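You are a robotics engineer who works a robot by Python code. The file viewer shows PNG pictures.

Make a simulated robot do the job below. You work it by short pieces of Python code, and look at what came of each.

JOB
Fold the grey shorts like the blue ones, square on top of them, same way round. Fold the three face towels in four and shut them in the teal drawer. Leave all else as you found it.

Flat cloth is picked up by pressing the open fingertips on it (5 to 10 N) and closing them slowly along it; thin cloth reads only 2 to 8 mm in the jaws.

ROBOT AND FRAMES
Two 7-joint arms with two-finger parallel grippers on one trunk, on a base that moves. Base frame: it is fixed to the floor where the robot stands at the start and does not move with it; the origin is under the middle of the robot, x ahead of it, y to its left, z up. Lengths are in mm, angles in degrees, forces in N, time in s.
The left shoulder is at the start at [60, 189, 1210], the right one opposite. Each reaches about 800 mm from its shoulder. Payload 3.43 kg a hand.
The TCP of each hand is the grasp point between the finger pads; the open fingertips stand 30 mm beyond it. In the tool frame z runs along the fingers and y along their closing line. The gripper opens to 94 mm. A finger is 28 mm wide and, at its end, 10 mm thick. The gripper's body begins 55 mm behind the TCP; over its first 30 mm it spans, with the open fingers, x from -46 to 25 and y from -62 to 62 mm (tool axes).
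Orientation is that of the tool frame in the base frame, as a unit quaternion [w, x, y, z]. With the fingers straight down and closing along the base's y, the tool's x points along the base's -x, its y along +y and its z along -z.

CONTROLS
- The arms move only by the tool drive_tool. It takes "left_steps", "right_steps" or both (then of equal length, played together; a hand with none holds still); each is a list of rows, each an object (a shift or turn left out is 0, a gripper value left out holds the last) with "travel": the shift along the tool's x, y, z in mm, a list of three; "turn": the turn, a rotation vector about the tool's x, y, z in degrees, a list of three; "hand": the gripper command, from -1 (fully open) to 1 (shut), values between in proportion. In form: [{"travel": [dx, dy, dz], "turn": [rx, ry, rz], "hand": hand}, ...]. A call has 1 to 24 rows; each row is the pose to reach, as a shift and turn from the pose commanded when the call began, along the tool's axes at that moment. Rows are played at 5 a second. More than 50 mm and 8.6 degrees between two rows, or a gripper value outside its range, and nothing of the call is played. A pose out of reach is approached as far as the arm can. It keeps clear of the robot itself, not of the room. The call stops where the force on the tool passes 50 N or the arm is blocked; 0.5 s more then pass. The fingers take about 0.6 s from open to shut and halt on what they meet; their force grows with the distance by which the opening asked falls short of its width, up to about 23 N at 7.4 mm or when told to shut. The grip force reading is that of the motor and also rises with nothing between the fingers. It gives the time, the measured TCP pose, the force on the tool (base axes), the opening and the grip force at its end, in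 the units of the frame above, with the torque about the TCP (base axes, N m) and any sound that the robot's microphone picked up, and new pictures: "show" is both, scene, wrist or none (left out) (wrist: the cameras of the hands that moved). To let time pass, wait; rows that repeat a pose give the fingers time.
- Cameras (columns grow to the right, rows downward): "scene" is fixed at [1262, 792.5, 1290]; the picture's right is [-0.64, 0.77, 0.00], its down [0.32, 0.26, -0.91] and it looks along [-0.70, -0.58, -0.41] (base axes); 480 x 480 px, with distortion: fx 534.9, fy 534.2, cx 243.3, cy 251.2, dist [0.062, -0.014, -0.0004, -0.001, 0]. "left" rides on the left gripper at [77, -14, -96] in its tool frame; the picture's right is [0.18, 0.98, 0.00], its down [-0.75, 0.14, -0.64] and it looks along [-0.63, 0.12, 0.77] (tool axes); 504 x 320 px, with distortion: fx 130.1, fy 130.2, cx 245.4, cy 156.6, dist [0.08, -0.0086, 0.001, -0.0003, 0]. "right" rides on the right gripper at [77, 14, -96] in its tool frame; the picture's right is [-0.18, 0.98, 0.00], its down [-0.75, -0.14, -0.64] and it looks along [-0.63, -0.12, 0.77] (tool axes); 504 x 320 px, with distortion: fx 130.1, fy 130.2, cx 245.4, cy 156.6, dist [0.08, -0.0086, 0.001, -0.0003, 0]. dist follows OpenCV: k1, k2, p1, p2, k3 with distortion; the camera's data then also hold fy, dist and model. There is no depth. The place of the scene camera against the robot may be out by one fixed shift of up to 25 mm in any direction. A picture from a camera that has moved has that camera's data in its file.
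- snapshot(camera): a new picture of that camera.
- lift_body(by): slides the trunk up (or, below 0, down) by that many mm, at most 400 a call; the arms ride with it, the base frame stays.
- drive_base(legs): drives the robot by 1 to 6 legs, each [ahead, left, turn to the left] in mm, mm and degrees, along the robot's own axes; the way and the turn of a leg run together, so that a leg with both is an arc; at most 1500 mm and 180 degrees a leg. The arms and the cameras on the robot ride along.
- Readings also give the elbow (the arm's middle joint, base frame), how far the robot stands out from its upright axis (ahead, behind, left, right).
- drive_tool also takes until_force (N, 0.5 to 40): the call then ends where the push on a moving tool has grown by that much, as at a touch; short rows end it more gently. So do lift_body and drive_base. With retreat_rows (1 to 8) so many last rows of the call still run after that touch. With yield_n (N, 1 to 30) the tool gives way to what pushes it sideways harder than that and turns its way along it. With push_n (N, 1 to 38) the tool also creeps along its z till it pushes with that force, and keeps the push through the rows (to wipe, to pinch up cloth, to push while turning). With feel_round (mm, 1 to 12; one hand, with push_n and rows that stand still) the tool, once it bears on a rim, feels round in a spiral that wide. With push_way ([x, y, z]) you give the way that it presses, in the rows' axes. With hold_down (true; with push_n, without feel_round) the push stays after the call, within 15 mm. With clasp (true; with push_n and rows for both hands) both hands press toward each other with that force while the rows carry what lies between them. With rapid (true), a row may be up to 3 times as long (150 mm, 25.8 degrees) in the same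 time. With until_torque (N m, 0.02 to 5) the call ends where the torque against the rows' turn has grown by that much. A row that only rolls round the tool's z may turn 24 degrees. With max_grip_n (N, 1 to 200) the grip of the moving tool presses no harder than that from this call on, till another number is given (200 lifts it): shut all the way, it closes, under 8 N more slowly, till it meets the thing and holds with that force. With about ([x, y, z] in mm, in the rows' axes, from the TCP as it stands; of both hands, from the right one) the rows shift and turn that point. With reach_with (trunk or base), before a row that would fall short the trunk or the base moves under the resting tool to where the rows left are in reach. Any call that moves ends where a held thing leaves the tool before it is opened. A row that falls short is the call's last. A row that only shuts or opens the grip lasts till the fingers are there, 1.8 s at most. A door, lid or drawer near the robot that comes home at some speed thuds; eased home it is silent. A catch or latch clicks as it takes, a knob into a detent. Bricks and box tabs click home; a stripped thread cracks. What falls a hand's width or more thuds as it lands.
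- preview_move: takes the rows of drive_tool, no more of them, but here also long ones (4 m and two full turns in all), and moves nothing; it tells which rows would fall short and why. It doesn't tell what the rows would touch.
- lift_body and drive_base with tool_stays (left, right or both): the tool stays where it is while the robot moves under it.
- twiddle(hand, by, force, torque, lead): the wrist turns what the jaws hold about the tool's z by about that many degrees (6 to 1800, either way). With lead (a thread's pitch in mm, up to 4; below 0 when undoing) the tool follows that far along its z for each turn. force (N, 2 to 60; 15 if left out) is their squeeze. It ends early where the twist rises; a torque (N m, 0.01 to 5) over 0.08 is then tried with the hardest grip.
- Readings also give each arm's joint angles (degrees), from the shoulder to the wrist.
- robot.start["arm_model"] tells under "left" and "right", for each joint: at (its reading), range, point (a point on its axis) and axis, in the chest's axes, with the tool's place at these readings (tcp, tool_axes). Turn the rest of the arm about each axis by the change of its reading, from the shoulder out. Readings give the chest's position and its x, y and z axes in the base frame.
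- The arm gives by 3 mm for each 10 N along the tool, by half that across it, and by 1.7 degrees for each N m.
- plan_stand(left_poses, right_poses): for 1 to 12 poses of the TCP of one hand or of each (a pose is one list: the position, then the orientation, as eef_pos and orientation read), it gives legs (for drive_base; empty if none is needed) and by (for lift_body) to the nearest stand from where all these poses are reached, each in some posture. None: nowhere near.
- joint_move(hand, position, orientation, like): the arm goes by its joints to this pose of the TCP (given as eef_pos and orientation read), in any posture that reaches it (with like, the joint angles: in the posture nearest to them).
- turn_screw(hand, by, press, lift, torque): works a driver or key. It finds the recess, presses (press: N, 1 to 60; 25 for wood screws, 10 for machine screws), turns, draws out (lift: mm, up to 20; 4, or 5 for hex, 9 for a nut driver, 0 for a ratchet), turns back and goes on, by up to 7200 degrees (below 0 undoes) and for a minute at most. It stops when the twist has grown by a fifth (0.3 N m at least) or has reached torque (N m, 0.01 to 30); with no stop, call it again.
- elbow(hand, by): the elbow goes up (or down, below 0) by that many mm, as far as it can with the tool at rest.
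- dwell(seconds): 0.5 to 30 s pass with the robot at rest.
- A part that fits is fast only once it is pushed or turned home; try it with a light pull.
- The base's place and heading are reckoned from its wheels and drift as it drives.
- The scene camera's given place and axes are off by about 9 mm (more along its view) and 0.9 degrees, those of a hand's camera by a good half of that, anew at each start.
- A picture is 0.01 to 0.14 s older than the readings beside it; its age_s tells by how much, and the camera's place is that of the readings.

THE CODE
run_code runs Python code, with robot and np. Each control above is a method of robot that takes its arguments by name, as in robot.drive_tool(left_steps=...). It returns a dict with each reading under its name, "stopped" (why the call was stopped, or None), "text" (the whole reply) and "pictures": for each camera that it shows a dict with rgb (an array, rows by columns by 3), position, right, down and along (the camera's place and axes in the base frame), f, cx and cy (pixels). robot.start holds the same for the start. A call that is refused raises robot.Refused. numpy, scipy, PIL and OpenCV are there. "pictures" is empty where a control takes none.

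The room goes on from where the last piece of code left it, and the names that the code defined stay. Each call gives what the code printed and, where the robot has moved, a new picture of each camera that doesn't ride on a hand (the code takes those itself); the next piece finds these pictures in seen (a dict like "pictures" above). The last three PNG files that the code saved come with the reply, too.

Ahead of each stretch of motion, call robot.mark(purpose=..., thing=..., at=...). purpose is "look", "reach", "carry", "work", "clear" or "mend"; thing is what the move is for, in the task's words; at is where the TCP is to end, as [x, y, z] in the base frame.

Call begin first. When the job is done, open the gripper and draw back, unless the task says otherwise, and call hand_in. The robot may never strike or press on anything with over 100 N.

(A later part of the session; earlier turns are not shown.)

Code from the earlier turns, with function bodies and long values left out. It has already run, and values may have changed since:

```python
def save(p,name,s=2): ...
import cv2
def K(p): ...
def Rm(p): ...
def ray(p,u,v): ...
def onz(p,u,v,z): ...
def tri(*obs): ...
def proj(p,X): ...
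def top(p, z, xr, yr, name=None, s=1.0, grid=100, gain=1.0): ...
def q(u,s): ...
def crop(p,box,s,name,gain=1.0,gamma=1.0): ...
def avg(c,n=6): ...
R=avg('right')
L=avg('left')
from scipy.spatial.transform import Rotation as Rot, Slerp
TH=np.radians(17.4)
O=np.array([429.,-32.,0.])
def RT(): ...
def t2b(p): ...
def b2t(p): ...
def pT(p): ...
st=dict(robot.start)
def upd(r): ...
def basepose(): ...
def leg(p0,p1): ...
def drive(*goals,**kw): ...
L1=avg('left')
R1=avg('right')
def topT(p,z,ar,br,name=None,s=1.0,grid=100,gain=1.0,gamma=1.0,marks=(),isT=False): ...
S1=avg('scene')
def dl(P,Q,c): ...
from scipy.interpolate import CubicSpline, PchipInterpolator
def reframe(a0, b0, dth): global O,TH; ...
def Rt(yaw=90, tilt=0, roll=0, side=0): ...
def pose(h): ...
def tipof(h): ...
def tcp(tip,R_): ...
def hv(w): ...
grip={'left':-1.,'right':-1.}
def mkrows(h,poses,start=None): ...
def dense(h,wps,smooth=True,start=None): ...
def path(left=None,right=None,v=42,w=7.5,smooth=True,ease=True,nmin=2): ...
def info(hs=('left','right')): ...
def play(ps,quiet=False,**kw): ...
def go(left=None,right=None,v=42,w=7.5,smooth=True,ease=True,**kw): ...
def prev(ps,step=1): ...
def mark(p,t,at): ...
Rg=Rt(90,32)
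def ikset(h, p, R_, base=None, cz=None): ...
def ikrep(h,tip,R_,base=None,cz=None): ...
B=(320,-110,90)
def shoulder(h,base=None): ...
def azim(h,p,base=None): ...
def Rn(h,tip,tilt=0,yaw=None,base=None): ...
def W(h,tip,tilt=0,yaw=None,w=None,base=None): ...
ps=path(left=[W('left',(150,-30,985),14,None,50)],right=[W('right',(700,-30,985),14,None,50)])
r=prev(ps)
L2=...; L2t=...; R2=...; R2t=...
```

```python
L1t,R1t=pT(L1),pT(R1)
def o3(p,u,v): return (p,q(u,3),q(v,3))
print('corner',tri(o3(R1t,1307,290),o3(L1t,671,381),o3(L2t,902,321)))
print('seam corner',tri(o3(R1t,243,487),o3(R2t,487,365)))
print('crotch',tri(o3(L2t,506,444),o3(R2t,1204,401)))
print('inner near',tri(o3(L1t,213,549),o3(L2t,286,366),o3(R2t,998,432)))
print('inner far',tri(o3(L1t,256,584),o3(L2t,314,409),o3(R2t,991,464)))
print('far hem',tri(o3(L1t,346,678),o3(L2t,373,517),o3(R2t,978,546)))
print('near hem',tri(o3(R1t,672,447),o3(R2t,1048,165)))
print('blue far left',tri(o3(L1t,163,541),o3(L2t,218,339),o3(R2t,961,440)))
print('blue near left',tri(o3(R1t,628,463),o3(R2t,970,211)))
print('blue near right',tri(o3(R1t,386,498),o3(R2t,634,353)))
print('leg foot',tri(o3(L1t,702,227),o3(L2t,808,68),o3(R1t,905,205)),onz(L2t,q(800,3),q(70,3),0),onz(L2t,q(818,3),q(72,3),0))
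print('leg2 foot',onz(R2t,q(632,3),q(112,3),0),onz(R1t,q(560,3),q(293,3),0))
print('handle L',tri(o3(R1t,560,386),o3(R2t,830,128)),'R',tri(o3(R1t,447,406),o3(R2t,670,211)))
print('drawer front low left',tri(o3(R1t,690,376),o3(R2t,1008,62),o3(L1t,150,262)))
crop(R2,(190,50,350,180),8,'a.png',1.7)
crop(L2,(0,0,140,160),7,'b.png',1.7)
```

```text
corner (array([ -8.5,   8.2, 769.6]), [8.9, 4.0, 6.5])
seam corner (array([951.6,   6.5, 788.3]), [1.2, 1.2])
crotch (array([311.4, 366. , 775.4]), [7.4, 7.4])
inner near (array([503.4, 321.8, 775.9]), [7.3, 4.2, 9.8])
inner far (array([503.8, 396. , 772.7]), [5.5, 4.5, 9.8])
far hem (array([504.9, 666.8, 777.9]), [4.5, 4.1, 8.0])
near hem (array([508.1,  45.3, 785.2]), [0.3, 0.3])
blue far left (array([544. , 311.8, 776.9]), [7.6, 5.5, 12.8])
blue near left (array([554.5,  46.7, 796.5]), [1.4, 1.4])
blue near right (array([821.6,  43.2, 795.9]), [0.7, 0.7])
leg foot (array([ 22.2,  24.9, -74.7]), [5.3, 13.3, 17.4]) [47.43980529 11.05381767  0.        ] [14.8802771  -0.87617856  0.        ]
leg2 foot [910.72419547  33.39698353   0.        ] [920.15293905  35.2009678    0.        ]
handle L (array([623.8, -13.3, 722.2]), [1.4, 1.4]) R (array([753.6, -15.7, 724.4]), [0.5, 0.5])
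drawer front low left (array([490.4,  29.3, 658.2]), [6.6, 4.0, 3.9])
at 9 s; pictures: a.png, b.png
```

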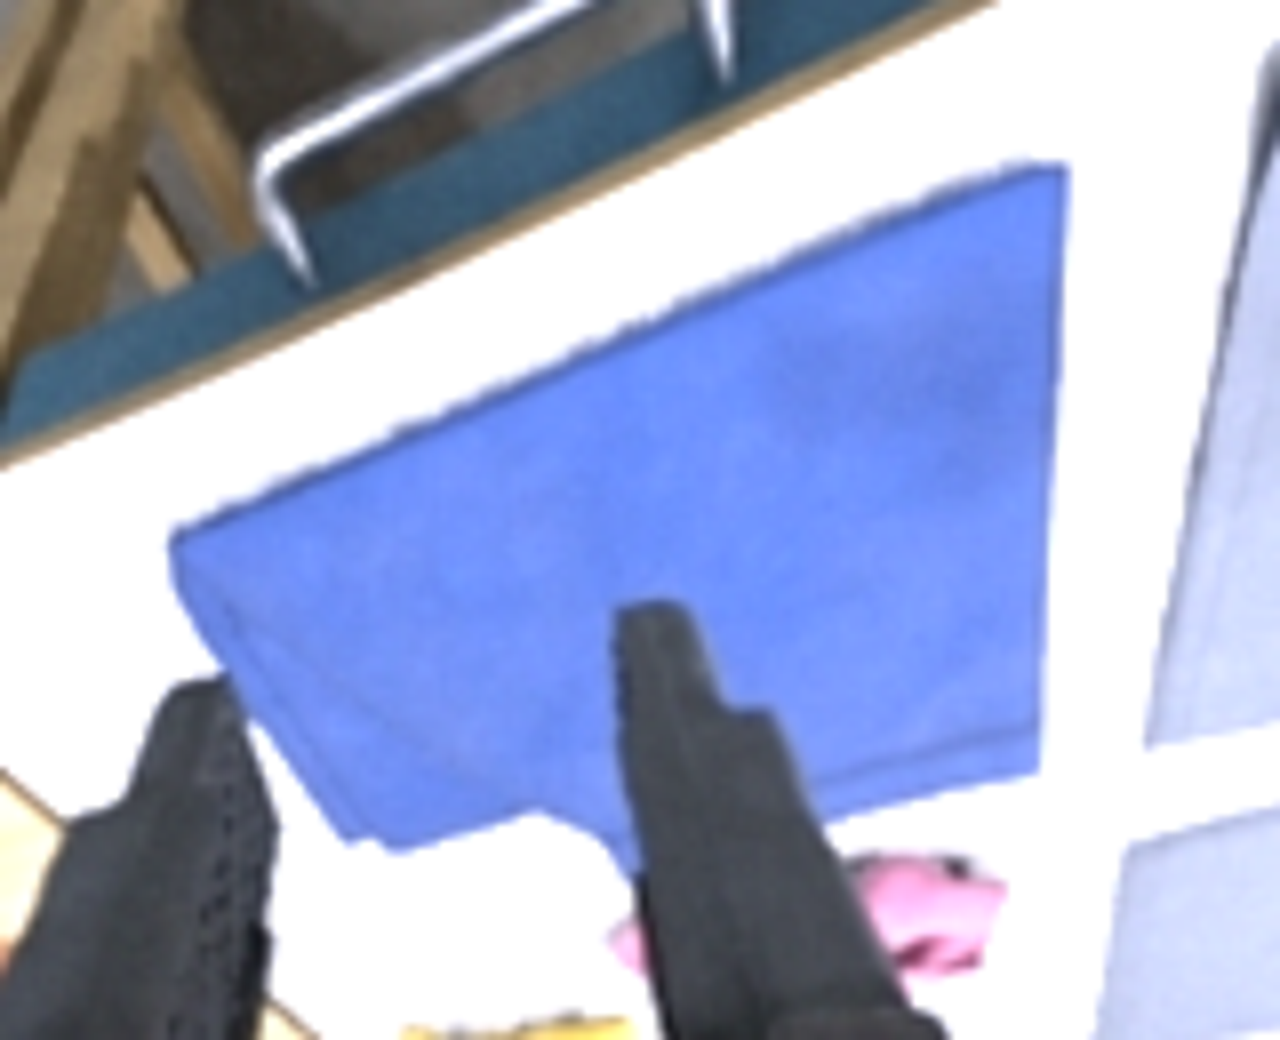

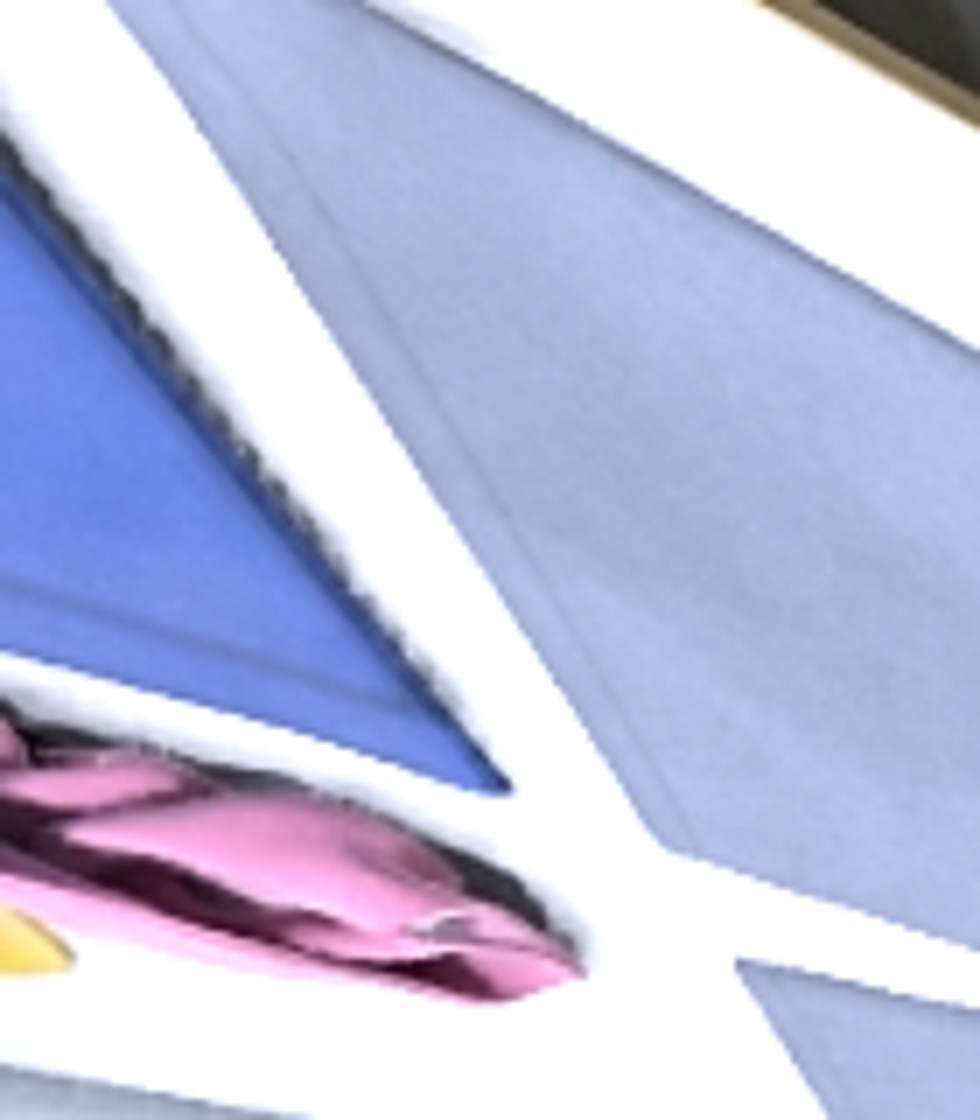

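```python
VIEWS={'S':(S1,'scene',0,None),'L0':(L,'left',0,None),'R0':(R,'right',0,None),'L1':(L1,'left',1,None),'R1':(R1,'right',1,None),'L2':(L2,'left',1,None),'R2':(R2,'right',1,None)}
mark('reach','grey shorts',(620,310,1015))
r=drive((350,-105,90))
print(r['text'][-300:]); info()
L3=avg('left');R3=avg('right'); L3t,R3t=pT(L3),pT(R3)
VIEWS['L3']=(L3,'left',2,None);VIEWS['R3']=(R3,'right',2,None)
save(L3,'a.png',3);save(R3,'b.png',3)
topT(R3,785,(400,1100),(-50,750),'c.png',1.4,gain=1.2)
```

```text
legs [[342.8  82.1   1. ]] stopped None base [351.5 -96.3  89.7]
1]
right_elbow: [968.0, 279.1, 1453.0]
trunk travel left (down, up): [-782.0, 208.0]
robot x, y, heading: [810.3, -10.9, 105.2]
stands out: [450.0, 240.0, 330.0, 310.0]
chest position: [809.1, -9.2, 1209.1]
chest axes: [[-0.2629, 0.9648, -0.0025], [-0.9648, -0.2629, -0.0002], [-0.0009, 0.0024, 1.0]]
left tip [ 70.  316.4 985.2] z [-0.06  0.23 -0.97] F [0.4 0.1 0.1] w 50.0 g 0.0 J [15, 17, 25, 117, -2, 7, 2]
right tip [620.1 325.8 984.4] z [ 0.05  0.23 -0.97] F [-0.9 -0.2  0.5] w 50.0 g 0.0 J [12, 18, 24, 116, 2, 7, -3]
at 12 s; pictures: scene, a.png, b.png, c.png
```

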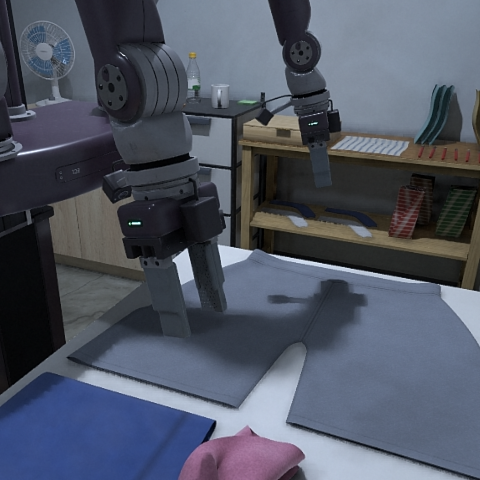

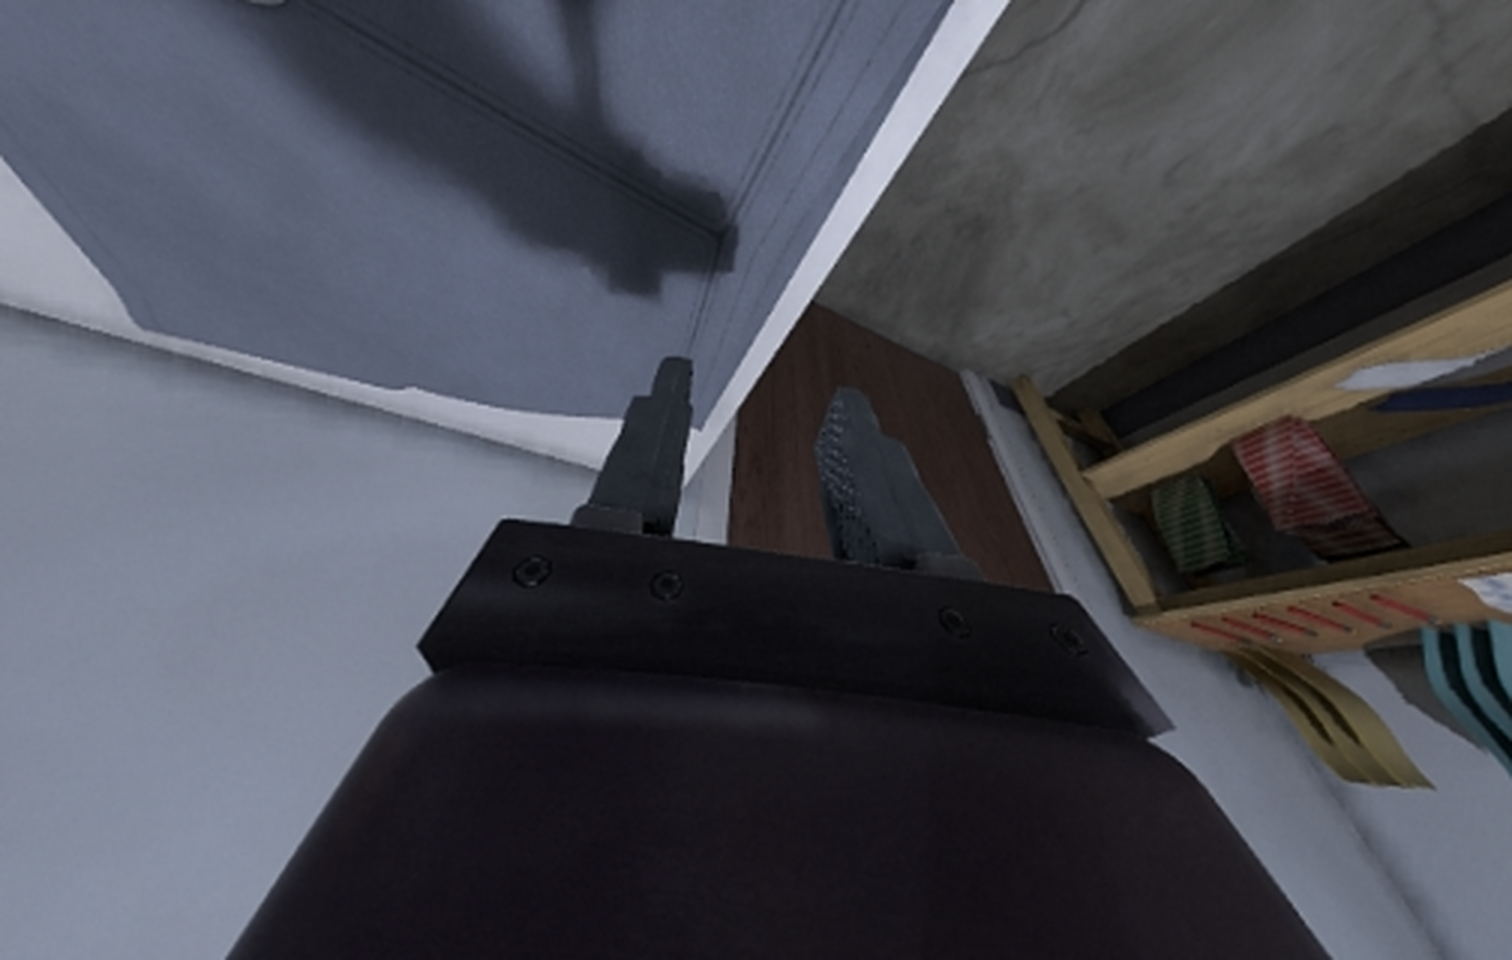

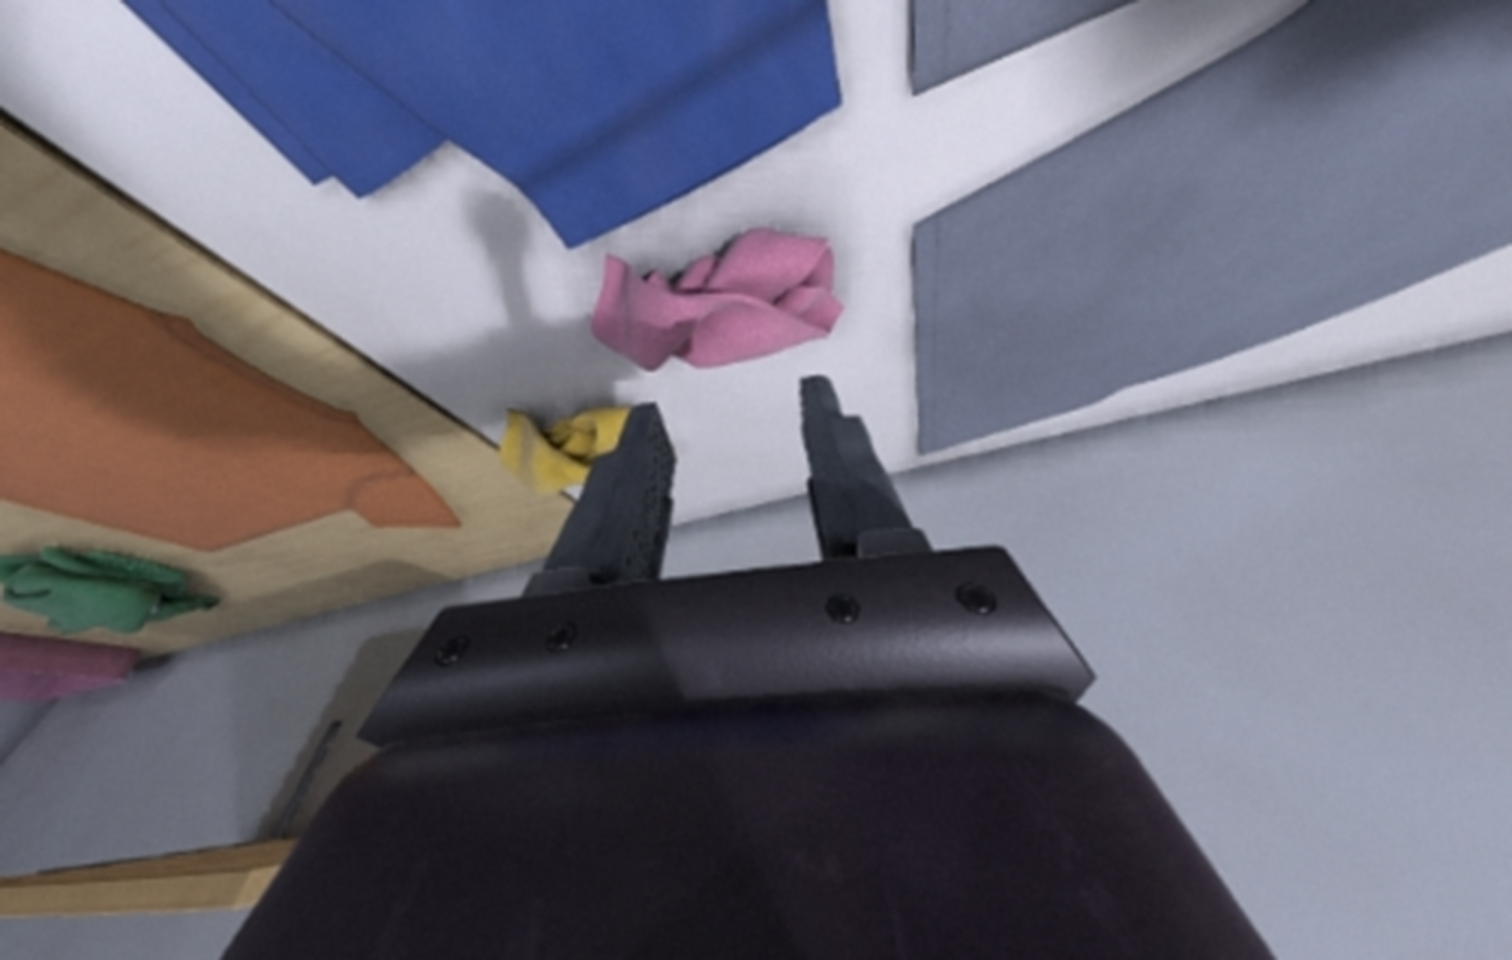

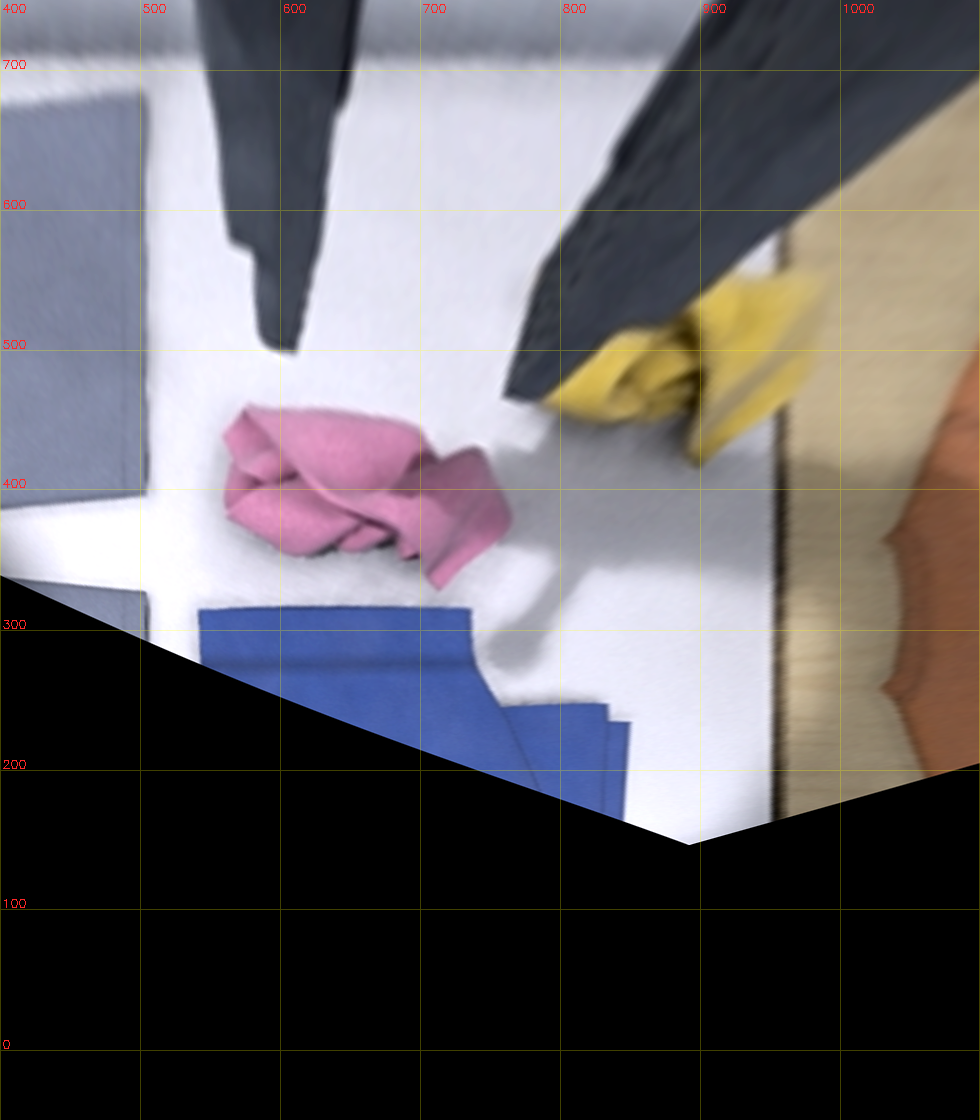

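```python
from scipy.optimize import least_squares
from scipy.ndimage import map_coordinates, gaussian_filter
OBS={
'S':dict(corner=(394,482),wf=(880,570),sj=(668,565),crotch=(600,684),inf=(574,845),inn=(476,813),hn=(136,714),bFL=(433,840)),
'L0':dict(cfl=(1076,68),wf=(794,182),sj=(541,317),crotch=(633,516),wn=(200,256)),
'R0':dict(corner=(697,385),sj=(1166,270),crotch=(1143,481),inf=(1168,573),wn=(872,333)),
'L1':dict(corner=(671,381),inn=(213,549),inf=(256,584),hf=(346,678),bFL=(163,541)),
'R1':dict(corner=(1307,290),sc=(243,487),hn=(672,447),bNL=(628,463),bNR=(386,498),wn=(1172,468),hL=(560,386),hR=(447,406)),
'L2':dict(corner=(902,321),crotch=(506,444),inn=(286,366),inf=(314,409),hf=(373,517),bFL=(218,339),wn=(784,428)),
'R2':dict(sc=(487,365),crotch=(1204,401),inn=(998,432),inf=(991,464),hf=(978,546),hn=(1048,165),bFL=(961,440),bNL=(970,211),bNR=(634,353),cfl=(1392,492),bH1=(720,469),bH2=(700,466),hL=(830,128),hR=(670,211)),
'L3':dict(sj=(722,234),hf=(143,329),wf=(702,430)),
'R3':dict(bFL=(842,105),inn=(914,96),inf=(914,226),hf=(920,455),bH1=(360,198),bH2=(315,184))}
PTS=dict(corner=(0,0,780),cfl=(0,700,780),sc=(950,0,780),wf=(25,550,790),wn=(25,160,795),sj=(85,355,785),crotch=(311,360,783),inf=(503,396,783),inn=(503,322,783),hn=(505,40,787),hf=(505,680,785),bFL=(543,312,790),bNL=(552,46,790),bNR=(822,43,790),bH1=(835,247,785),bH2=(850,235,783),hL=(624,-14,722),hR=(754,-14,722))
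TH1,O1=TH,O.copy()
VT={k:pT(v[0]) for k,v in VIEWS.items()}
def cmount(p,d):
    o=dict(p);M=Rm(p); o['position']=np.array(p['position'])+M.T@d[:3]; M2=Rot.from_rotvec(d[3:],degrees=True).as_matrix()@M
    o['right'],o['down'],o['along']=M2; return o
def cstand(p,s,c=(400,300,0)):
    o=dict(p);Rz=Rot.from_euler('z',s[2],degrees=True); c=np.array(c,float)
    o['position']=Rz.apply(np.array(p['position'])-c)+c+[s[0],s[1],0]
    for k in('right','down','along'): o[k]=Rz.apply(np.array(p[k]))
    return o
names=list(PTS); vn=list(VIEWS)
def unpack(x):
    i=0;D={}
    D['m']={'left':x[0:6],'right':x[6:12],'scene':x[12:18]};i=18
    D['s']=x[i:i+9].reshape(3,3);i+=9
    D['H'],D['Lt'],D['Wt']=x[i:i+3];i+=3
    D['v']={k:x[i+6*j:i+6*j+6] for j,k in enumerate(vn)};i+=6*len(vn)
    D['p']={k:x[i+3*j:i+3*j+3] for j,k in enumerate(names)}
    return D
def camof(D,k): return cstand(cmount(VT[k],D['m'][VIEWS[k][1]]+D['v'][k]),D['s'][VIEWS[k][2]])
EDG=[]
def res(x,verbose=False):
    D=unpack(x);r=[];C={k:camof(D,k) for k in vn};H=D['H']
    for k,ob in OBS.items():
        s=2 if k=='S' else 3
        for n,(u,v) in ob.items():
            e=proj(C[k],D['p'][n])-[q(u,s),q(v,s)]; r+=list(e/(1.2 if k=='S' else 0.6))
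            if verbose and np.abs(e).max()>1: print(k,n,e.round(1))
    for k,P0,P1,dirs in EDG:
        c=C[k];P0_=np.array(P0(D));P1_=np.array(P1(D));n=np.cross(P0_-c['position'],P1_-c['position']);n/=np.linalg.norm(n)
        e=(dirs@Rm(c))@n*c['f']; r+=list(e/0.5*np.sqrt(4/len(dirs)))
        if verbose: print('edge',k,len(dirs),e.mean().round(2),e.std().round(2))
    for h in('left','right'): r+=list(D['m'][h]/[3,3,3,.4,.4,.4])
    r+=list(D['m']['scene']/[15,15,15,.7,.7,.7])
    for k in vn: r+=list(D['v'][k]/([1.5,1.5,1.5,.15,.15,.15] if k!='S' else [.01]*6))
    r+=list((D['p']['corner']-[0,0,H])/.3)+list((D['p']['cfl']-[0,D['Wt'],H])/.3)+list((D['p']['sc']-[D['Lt'],0,H])/.5)
    for n in('crotch','inf','inn','sj'): r.append((D['p'][n][2]-H-5)/2)
    r+=list((D['s'][2]-D['s'][1])/[8,8,.7])
    return np.array(r)
x0=np.r_[np.zeros(27),780,950,700,np.zeros(6*len(vn)),np.ravel([PTS[n] for n in names])].astype(float)
sol=least_squares(res,x0,loss='soft_l1',x_scale='jac',max_nfev=30); D=unpack(sol.x); res(sol.x,True)
def show(D):
    print({k:v.round(2).tolist() for k,v in D['m'].items()}); print(D['s'].round(2),D['H'],D['Lt'],D['Wt']); print({k:v.round(0).tolist() for k,v in D['p'].items()})
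show(D)
```

```text
S crotch [ 2.  -0.5]
R2 hf [-0.1  1.5]
R2 bFL [ 0.4 -1.1]
{'left': [-4.81, 0.52, 0.57, 0.41, 0.07, 0.46], 'right': [1.73, -1.09, -1.39, -0.4, -0.1, 0.28], 'scene': [3.53, 12.44, -6.68, 0.1, -0.38, 0.93]}
[[30.76 -6.44 -2.16]
 [ 4.1  -7.88 -0.21]
 [ 5.77 -8.72 -0.68]] 775.7160187146854 966.0817715649048 704.6412916677165
{'corner': [-0.0, -0.0, 776.0], 'cfl': [0.0, 705.0, 776.0], 'sc': [966.0, 0.0, 776.0], 'wf': [24.0, 550.0, 786.0], 'wn': [26.0, 155.0, 788.0], 'sj': [87.0, 350.0, 780.0], 'crotch': [317.0, 353.0, 780.0], 'inf': [507.0, 387.0, 779.0], 'inn': [506.0, 316.0, 781.0], 'hn': [508.0, 34.0, 783.0], 'hf': [510.0, 664.0, 785.0], 'bFL': [545.0, 302.0, 783.0], 'bNL': [554.0, 36.0, 791.0], 'bNR': [827.0, 35.0, 788.0], 'bH1': [834.0, 232.0, 787.0], 'bH2': [855.0, 219.0, 782.0], 'hL': [625.0, -24.0, 717.0], 'hR': [757.0, -26.0, 718.0]}
at 12 s; pictures: none, as the robot has not moved
```

```python
LINES={'front':(lambda D:(0,0,D['H']),lambda D:(D['Lt'],0,D['H']),(0,1,0)),
       'left':(lambda D:(0,0,D['H']),lambda D:(0,D['Wt'],D['H']),(1,0,0)),
       'right':(lambda D:(D['Lt'],0,D['H']),lambda D:(D['Lt'],D['Wt'],D['H']),(-1,0,0))}
def edgepts(c,P0,P1,inn,rng=2.5,thr=12,n=60):
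    g=gaussian_filter(np.asarray(c['rgb'],float)[...,2],0.6); P0,P1=np.array(P0,float),np.array(P1,float); out=[]
    for t in np.linspace(0.02,0.98,n):
        X=P0+(P1-P0)*t; u=proj(c,X); u2=proj(c,X+(P1-P0)*0.002); u3=proj(c,X+np.array(inn)*3.)
        if not(6<u[0]<g.shape[1]-6 and 6<u[1]<g.shape[0]-6): continue
        d=u2-u;d/=np.linalg.norm(d);nn=np.array([-d[1],d[0]]);nn*=np.sign(nn@(u3-u))
        ss=np.arange(-rng-1,rng+1.01,0.1);pts=u+ss[:,None]*nn;v=map_coordinates(g,[pts[:,1],pts[:,0]],order=3,mode='nearest',prefilter=True)
        gr=np.gradient(v,0.1);i=np.argmax(gr)
        if gr[i]>thr and abs(ss[i])<rng and v[i:].max()>120: out.append(pts[i])
    return np.array(out)
def ndirs(c,uv):
    n=cv2.undistortPointsIter(uv.reshape(-1,1,2).astype(float),K(c),np.array(c['dist'],float),None,None,(3,100,1e-9))[:,0]
    d=np.c_[n,np.ones(len(n))]; return d/np.linalg.norm(d,axis=1)[:,None]
def getedges(D):
    E=[]
    for k in vn:
        c=camof(D,k)
        for ln,(P0,P1,inn) in LINES.items():
            if ln=='right' and k[0]!='R': continue
            uv=edgepts(c,P0(D),P1(D),inn)
            if len(uv)<8: continue
            d=ndirs(c,uv); best=None
            rs=np.random.RandomState(0)
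            for it in range(100):
                i,j=rs.choice(len(d),2,replace=False);n=np.cross(d[i],d[j]);n/=np.linalg.norm(n);ok=np.abs(d@n)*c['f']<0.3
                if best is None or ok.sum()>best.sum(): best=ok
            if best.sum()>=8: E.append((k,P0,P1,d[best]))
    return E
for it in range(2):
    EDG=getedges(D); sol=least_squares(res,sol.x,loss='soft_l1',x_scale='jac',max_nfev=12); D=unpack(sol.x)
res(sol.x,True); show(D)
```

```text
S crotch [ 1.9 -0.7]
S hn [-0.1  1.3]
R2 hf [-0.1  1.7]
edge S 37 0.06 0.07
edge S 49 -0.0 0.16
edge L0 24 -0.05 0.04
edge L0 46 -0.12 0.15
edge R0 18 0.22 0.07
edge R0 34 -0.01 0.09
edge R0 22 -0.17 0.1
edge L1 26 -0.12 0.11
edge L1 18 -0.01 0.09
edge R1 55 0.19 0.1
edge R1 36 -0.08 0.05
edge R1 21 0.13 0.03
edge L2 23 -0.01 0.1
edge L2 44 -0.2 0.1
edge R2 32 -0.03 0.19
edge R2 12 -0.17 0.07
edge R2 23 0.11 0.05
edge L3 41 0.08 0.17
edge R3 27 -0.05 0.11
{'left': [-5.41, 0.61, 0.24, 0.41, 0.11, 0.53], 'right': [1.63, -1.12, -0.81, -0.39, -0.16, 0.22], 'scene': [2.74, 15.27, -1.2, -0.07, -0.45, 1.02]}
[[31.3  -6.15 -2.19]
 [ 3.26 -7.39 -0.18]
 [ 5.28 -8.84 -0.6 ]] 777.2235052685943 962.9572309463795 703.1435522058758
{'corner': [0.0, 0.0, 777.0], 'cfl': [0.0, 703.0, 777.0], 'sc': [963.0, 0.0, 777.0], 'wf': [25.0, 549.0, 787.0], 'wn': [27.0, 155.0, 790.0], 'sj': [87.0, 350.0, 781.0], 'crotch': [317.0, 352.0, 781.0], 'inf': [507.0, 387.0, 780.0], 'inn': [506.0, 316.0, 782.0], 'hn': [507.0, 35.0, 782.0], 'hf': [509.0, 664.0, 786.0], 'bFL': [545.0, 302.0, 784.0], 'bNL': [554.0, 37.0, 791.0], 'bNR': [826.0, 36.0, 788.0], 'bH1': [833.0, 233.0, 787.0], 'bH2': [854.0, 220.0, 782.0], 'hL': [624.0, -23.0, 717.0], 'hR': [756.0, -25.0, 717.0]}
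at 12 s; pictures: none, as the robot has not moved
```

```python
MOUNT={k:D['m'][k].copy() for k in('left','right')}
ST=camof(D,'S'); H=777.
def restand(s,c=(400,300,0)):
    c=np.array(c,float); p=Rot.from_euler('z',-s[2],degrees=True).apply(-c-[s[0],s[1],0])+c; reframe(p[0],p[1],-s[2])
restand(D['s'][2])
def cam(h,n=4):
    p=avg(h,n)
    if h=='scene':
        o=dict(ST);o['rgb']=p['rgb'];return o
    return cmount(pT(p),MOUNT[h])
def tv(p,z,ar,br,name=None,s=1.0,grid=100,**k): return topT(p,z,ar,br,name,s,grid,isT=True,**k)
print(basepose())
tR=np.array([470,647,H+150]);tL=np.array([62,536,H+150])
ps=path(left=[W('left',tL,38,None,44)],right=[W('right',tR,38,None,44)])
r=prev(ps)
if 'short' not in r['text']:
    mark('reach','grey shorts',(470,630,H+25))
    play(ps)
    Lc,Rc=cam('left'),cam('right')
    tv(Lc,H+8,(-100,250),(400,750),'a.png',2.5,50,gain=1.3); tv(Rc,H+6,(300,650),(450,780),'b.png',2.5,50,gain=1.2)
```

```text
[ 352.71380742 -104.60040562   89.10441056]
every row is in reach
rows 10 t 14.5 stopped None ["left joints allow a turn about the tool's z of: [330.0, -330.0]", "right joints allow a turn about the tool's z of: [170.0, -170.0]"] chest z 1211.0
left tip [ 62.  535.2 927.6] z [-0.11  0.61 -0.79] F [0.  0.5 0. ] w 44.0 g 0.0 J [11, 33, 58, 51, 0, 0, 0]
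right tip [469.7 646.4 927.9] z [-0.06  0.61 -0.79] F [-1.3 -0.6  1.1] w 44.0 g 0.0 J [-7, 81, -10, 58, 0, 13, 0]
at 14 s; pictures: scene, a.png, b.png
```

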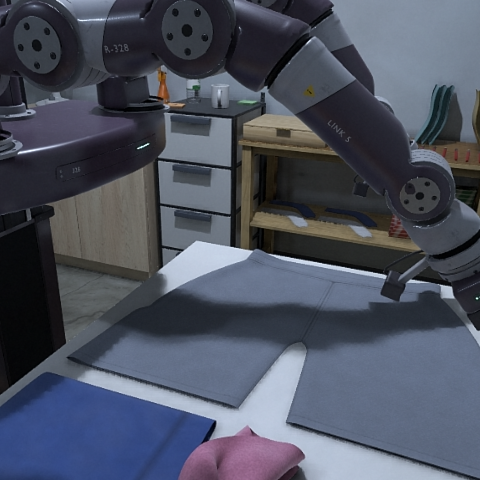

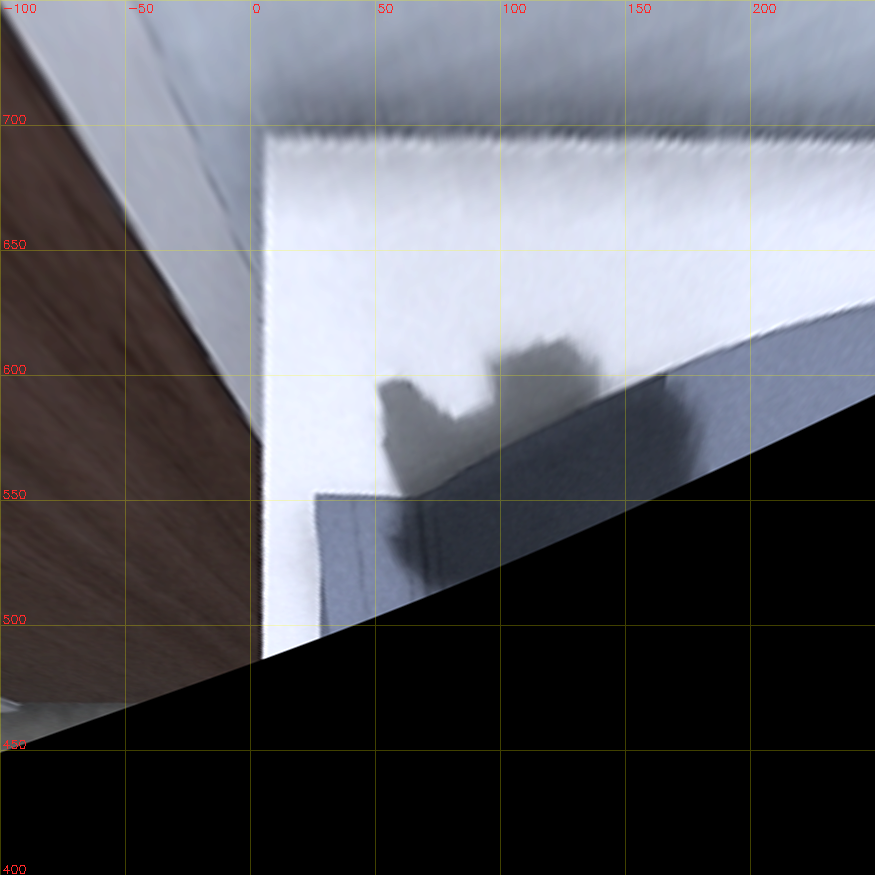

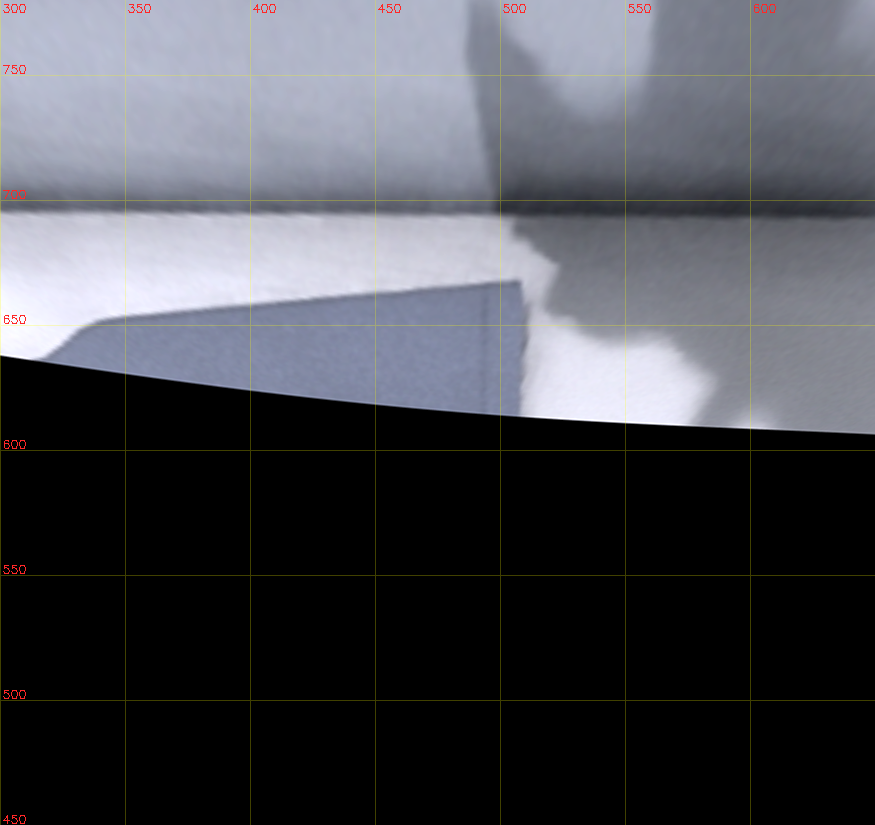

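```python
def lift(by,**kw):
    r=upd(robot.lift_body(by=by,**kw)); print('lift',by,r['stopped'],'chest z',st['chest position'][2]); return r
lift(-105)
tR=np.array([475,659,H+19]);tL=np.array([60,546,H+22])
go(left=[W('left',tL,38,None,44)],right=[W('right',tR,38,None,44)])
Lc,Rc=cam('left'),cam('right')
save(Lc,'a.png',2);save(Rc,'b.png',2)
def hold(hs,n,w=None,shift=None):
    ps={}
    for h in hs:
        p,R_=pose(h); g0=grip[h]; g1=g0 if w is None else hv(w if not isinstance(w,dict) else w[h]); s=np.zeros(3) if shift is None else np.array(shift[h],float)
        ps[h]=[(p+s*(i+1)/n,R_,g0+(g1-g0)*(i+1)/n) for i in range(n)]
    return ps
def downway(h): return [float(v) for v in pose(h)[1].inv().apply([0,0,-1])]
print(downway('left'),downway('right'))
```

```text
lift -105 None chest z 1106.0
rows 2 t 17.1 stopped None ["left joints allow a turn about the tool's z of: [330.0, -330.0]", "right joints allow a turn about the tool's z of: [170.0, -170.0]"] chest z 1104.3
left tip [ 59.2 545.8 799.9] z [-0.11  0.61 -0.79] F [0.4 0.3 0.3] w 44.0 g 0.1 J [11, 38, 61, 41, 0, 2, 0]
right tip [474.5 659.4 795.6] z [-0.06  0.61 -0.79] F [-1.7 -0.8  0.9] w 44.0 g 0.0 J [-6, 90, -12, 47, 0, 18, 0]
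[0.6164421776121538, -0.00021397368123726723, 0.787400149781577] [0.6150735864446814, 0.0031626408050722254, 0.788463366911371]
at 17 s; pictures: scene, a.png, b.png
```

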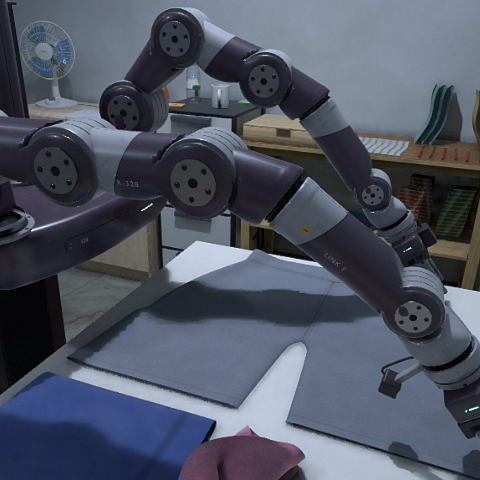

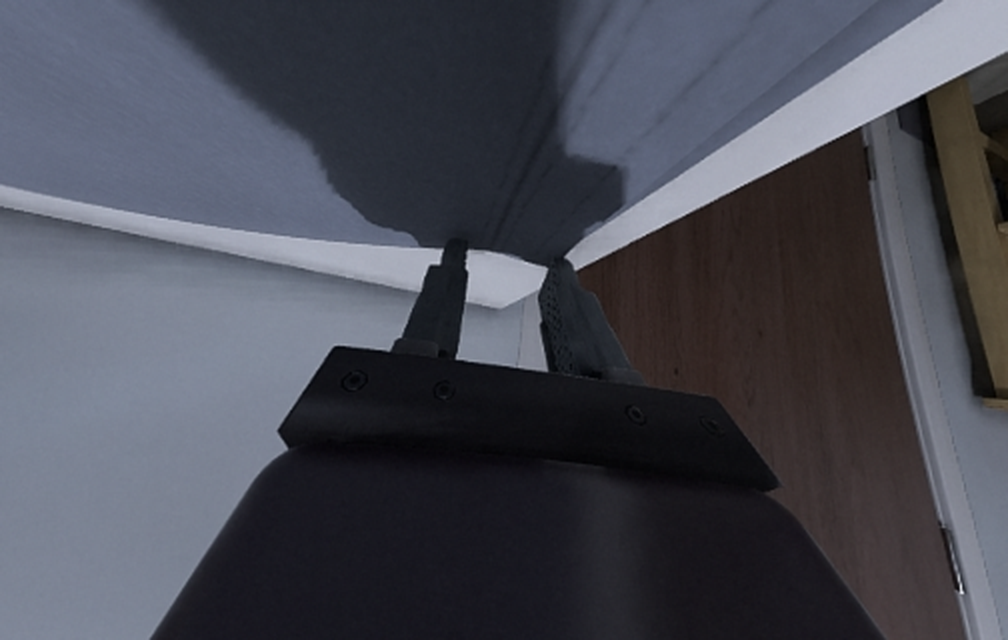

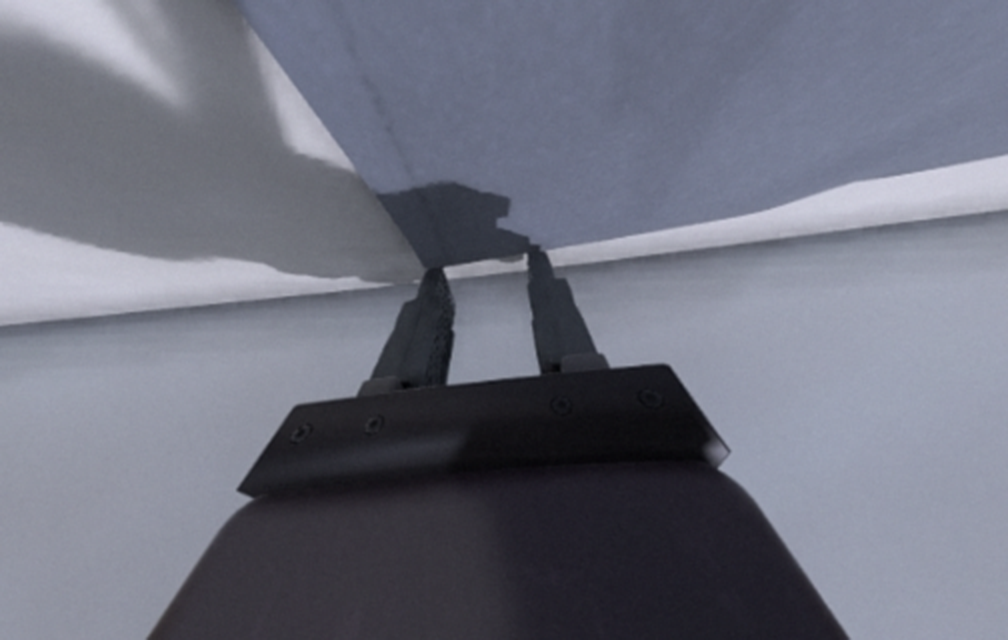

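```python
mark('work','grey shorts',(475,641,H+30))
r=play(hold(('left','right'),6),push_n=7,push_way=[0.616,0,0.788])
Lc,Rc=cam('left'),cam('right')
crop(Lc,(170,70,340,190),6,'a.png',1.8);crop(Rc,(160,70,330,190),6,'b.png',1.6)
```

```text
rows 6 t 18.6 stopped None ["left joints allow a turn about the tool's z of: [330.0, -330.0]", "right joints allow a turn about the tool's z of: [170.0, -170.0]"] chest z 1104.4
left tip [ 58.8 546.8 793.5] z [-0.11  0.61 -0.78] F [ 1.7 -0.9  7. ] w 43.9 g 0.1 J [11, 40, 60, 40, 0, 2, 0]
right tip [474.9 659.3 787.9] z [-0.06  0.62 -0.79] F [-2.3 -1.7  6.7] w 44.0 g 0.0 J [-6, 91, -12, 45, 0, 18, 0]
at 19 s; pictures: scene, a.png, b.png
```

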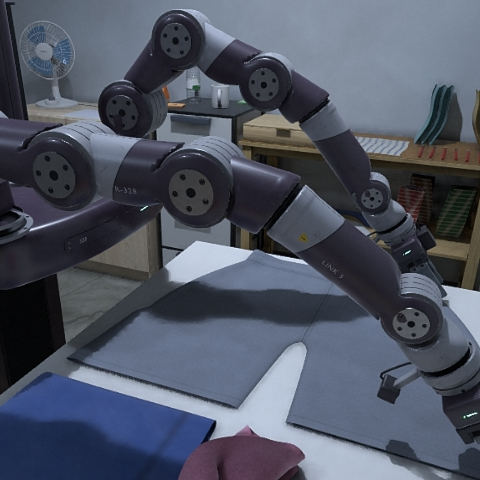

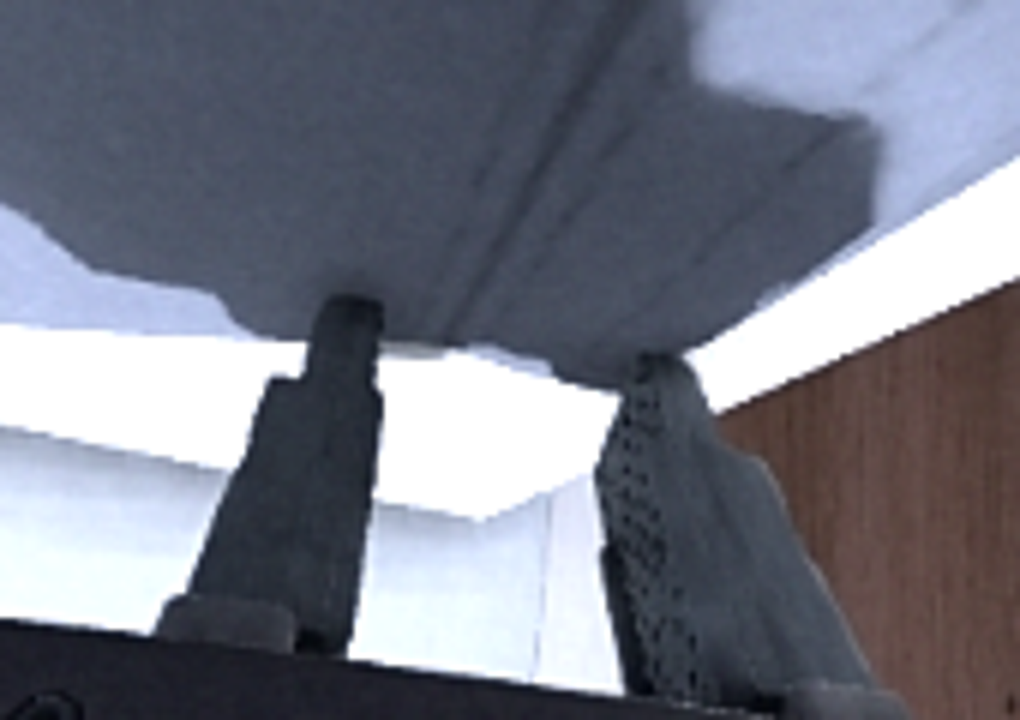

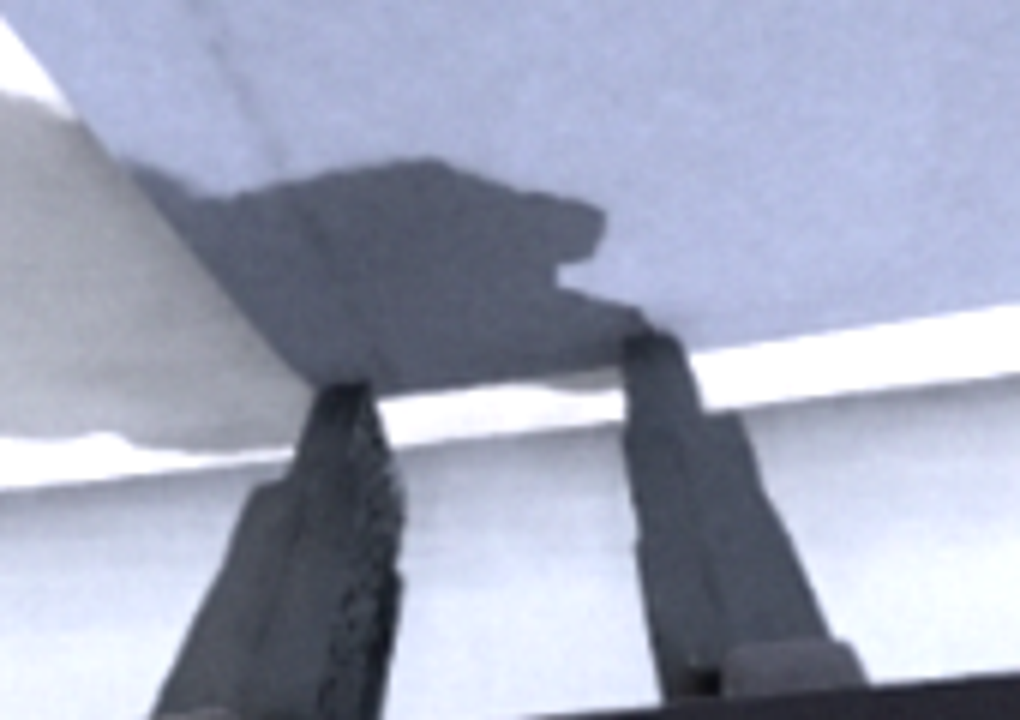

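```python
sh={'left':pose('left')[1].apply([0,-18,0]),'right':pose('right')[1].apply([0,18,0])}
ps=hold(('left','right'),8,0,sh)
for h in ps: ps[h]+= [ps[h][-1]]
r=play(ps,push_n=7,push_way=[0.616,0,0.788])
Lc,Rc=cam('left'),cam('right')
crop(Lc,(170,70,340,190),6,'a.png',1.8);crop(Rc,(160,70,330,190),6,'b.png',1.6)
```

```text
rows 9 t 21.0 stopped None ["left joints allow a turn about the tool's z of: [330.0, -160.0]", "right joints allow a turn about the tool's z of: [170.0, -170.0]"] chest z 1104.4
left tip [ 76.  549.9 793.6] z [-0.11  0.61 -0.79] F [-2.1 -0.7  7. ] w 6.4 g 4.1 J [9, 38, 69, 29, -14, 6, 15]
right tip [457.1 657.8 788.4] z [-0.06  0.62 -0.79] F [ 0.4 -1.5  8.1] w 4.2 g 22.8 J [-8, 92, -12, 44, -3, 18, 4]
at 21 s; pictures: scene, a.png, b.png
```

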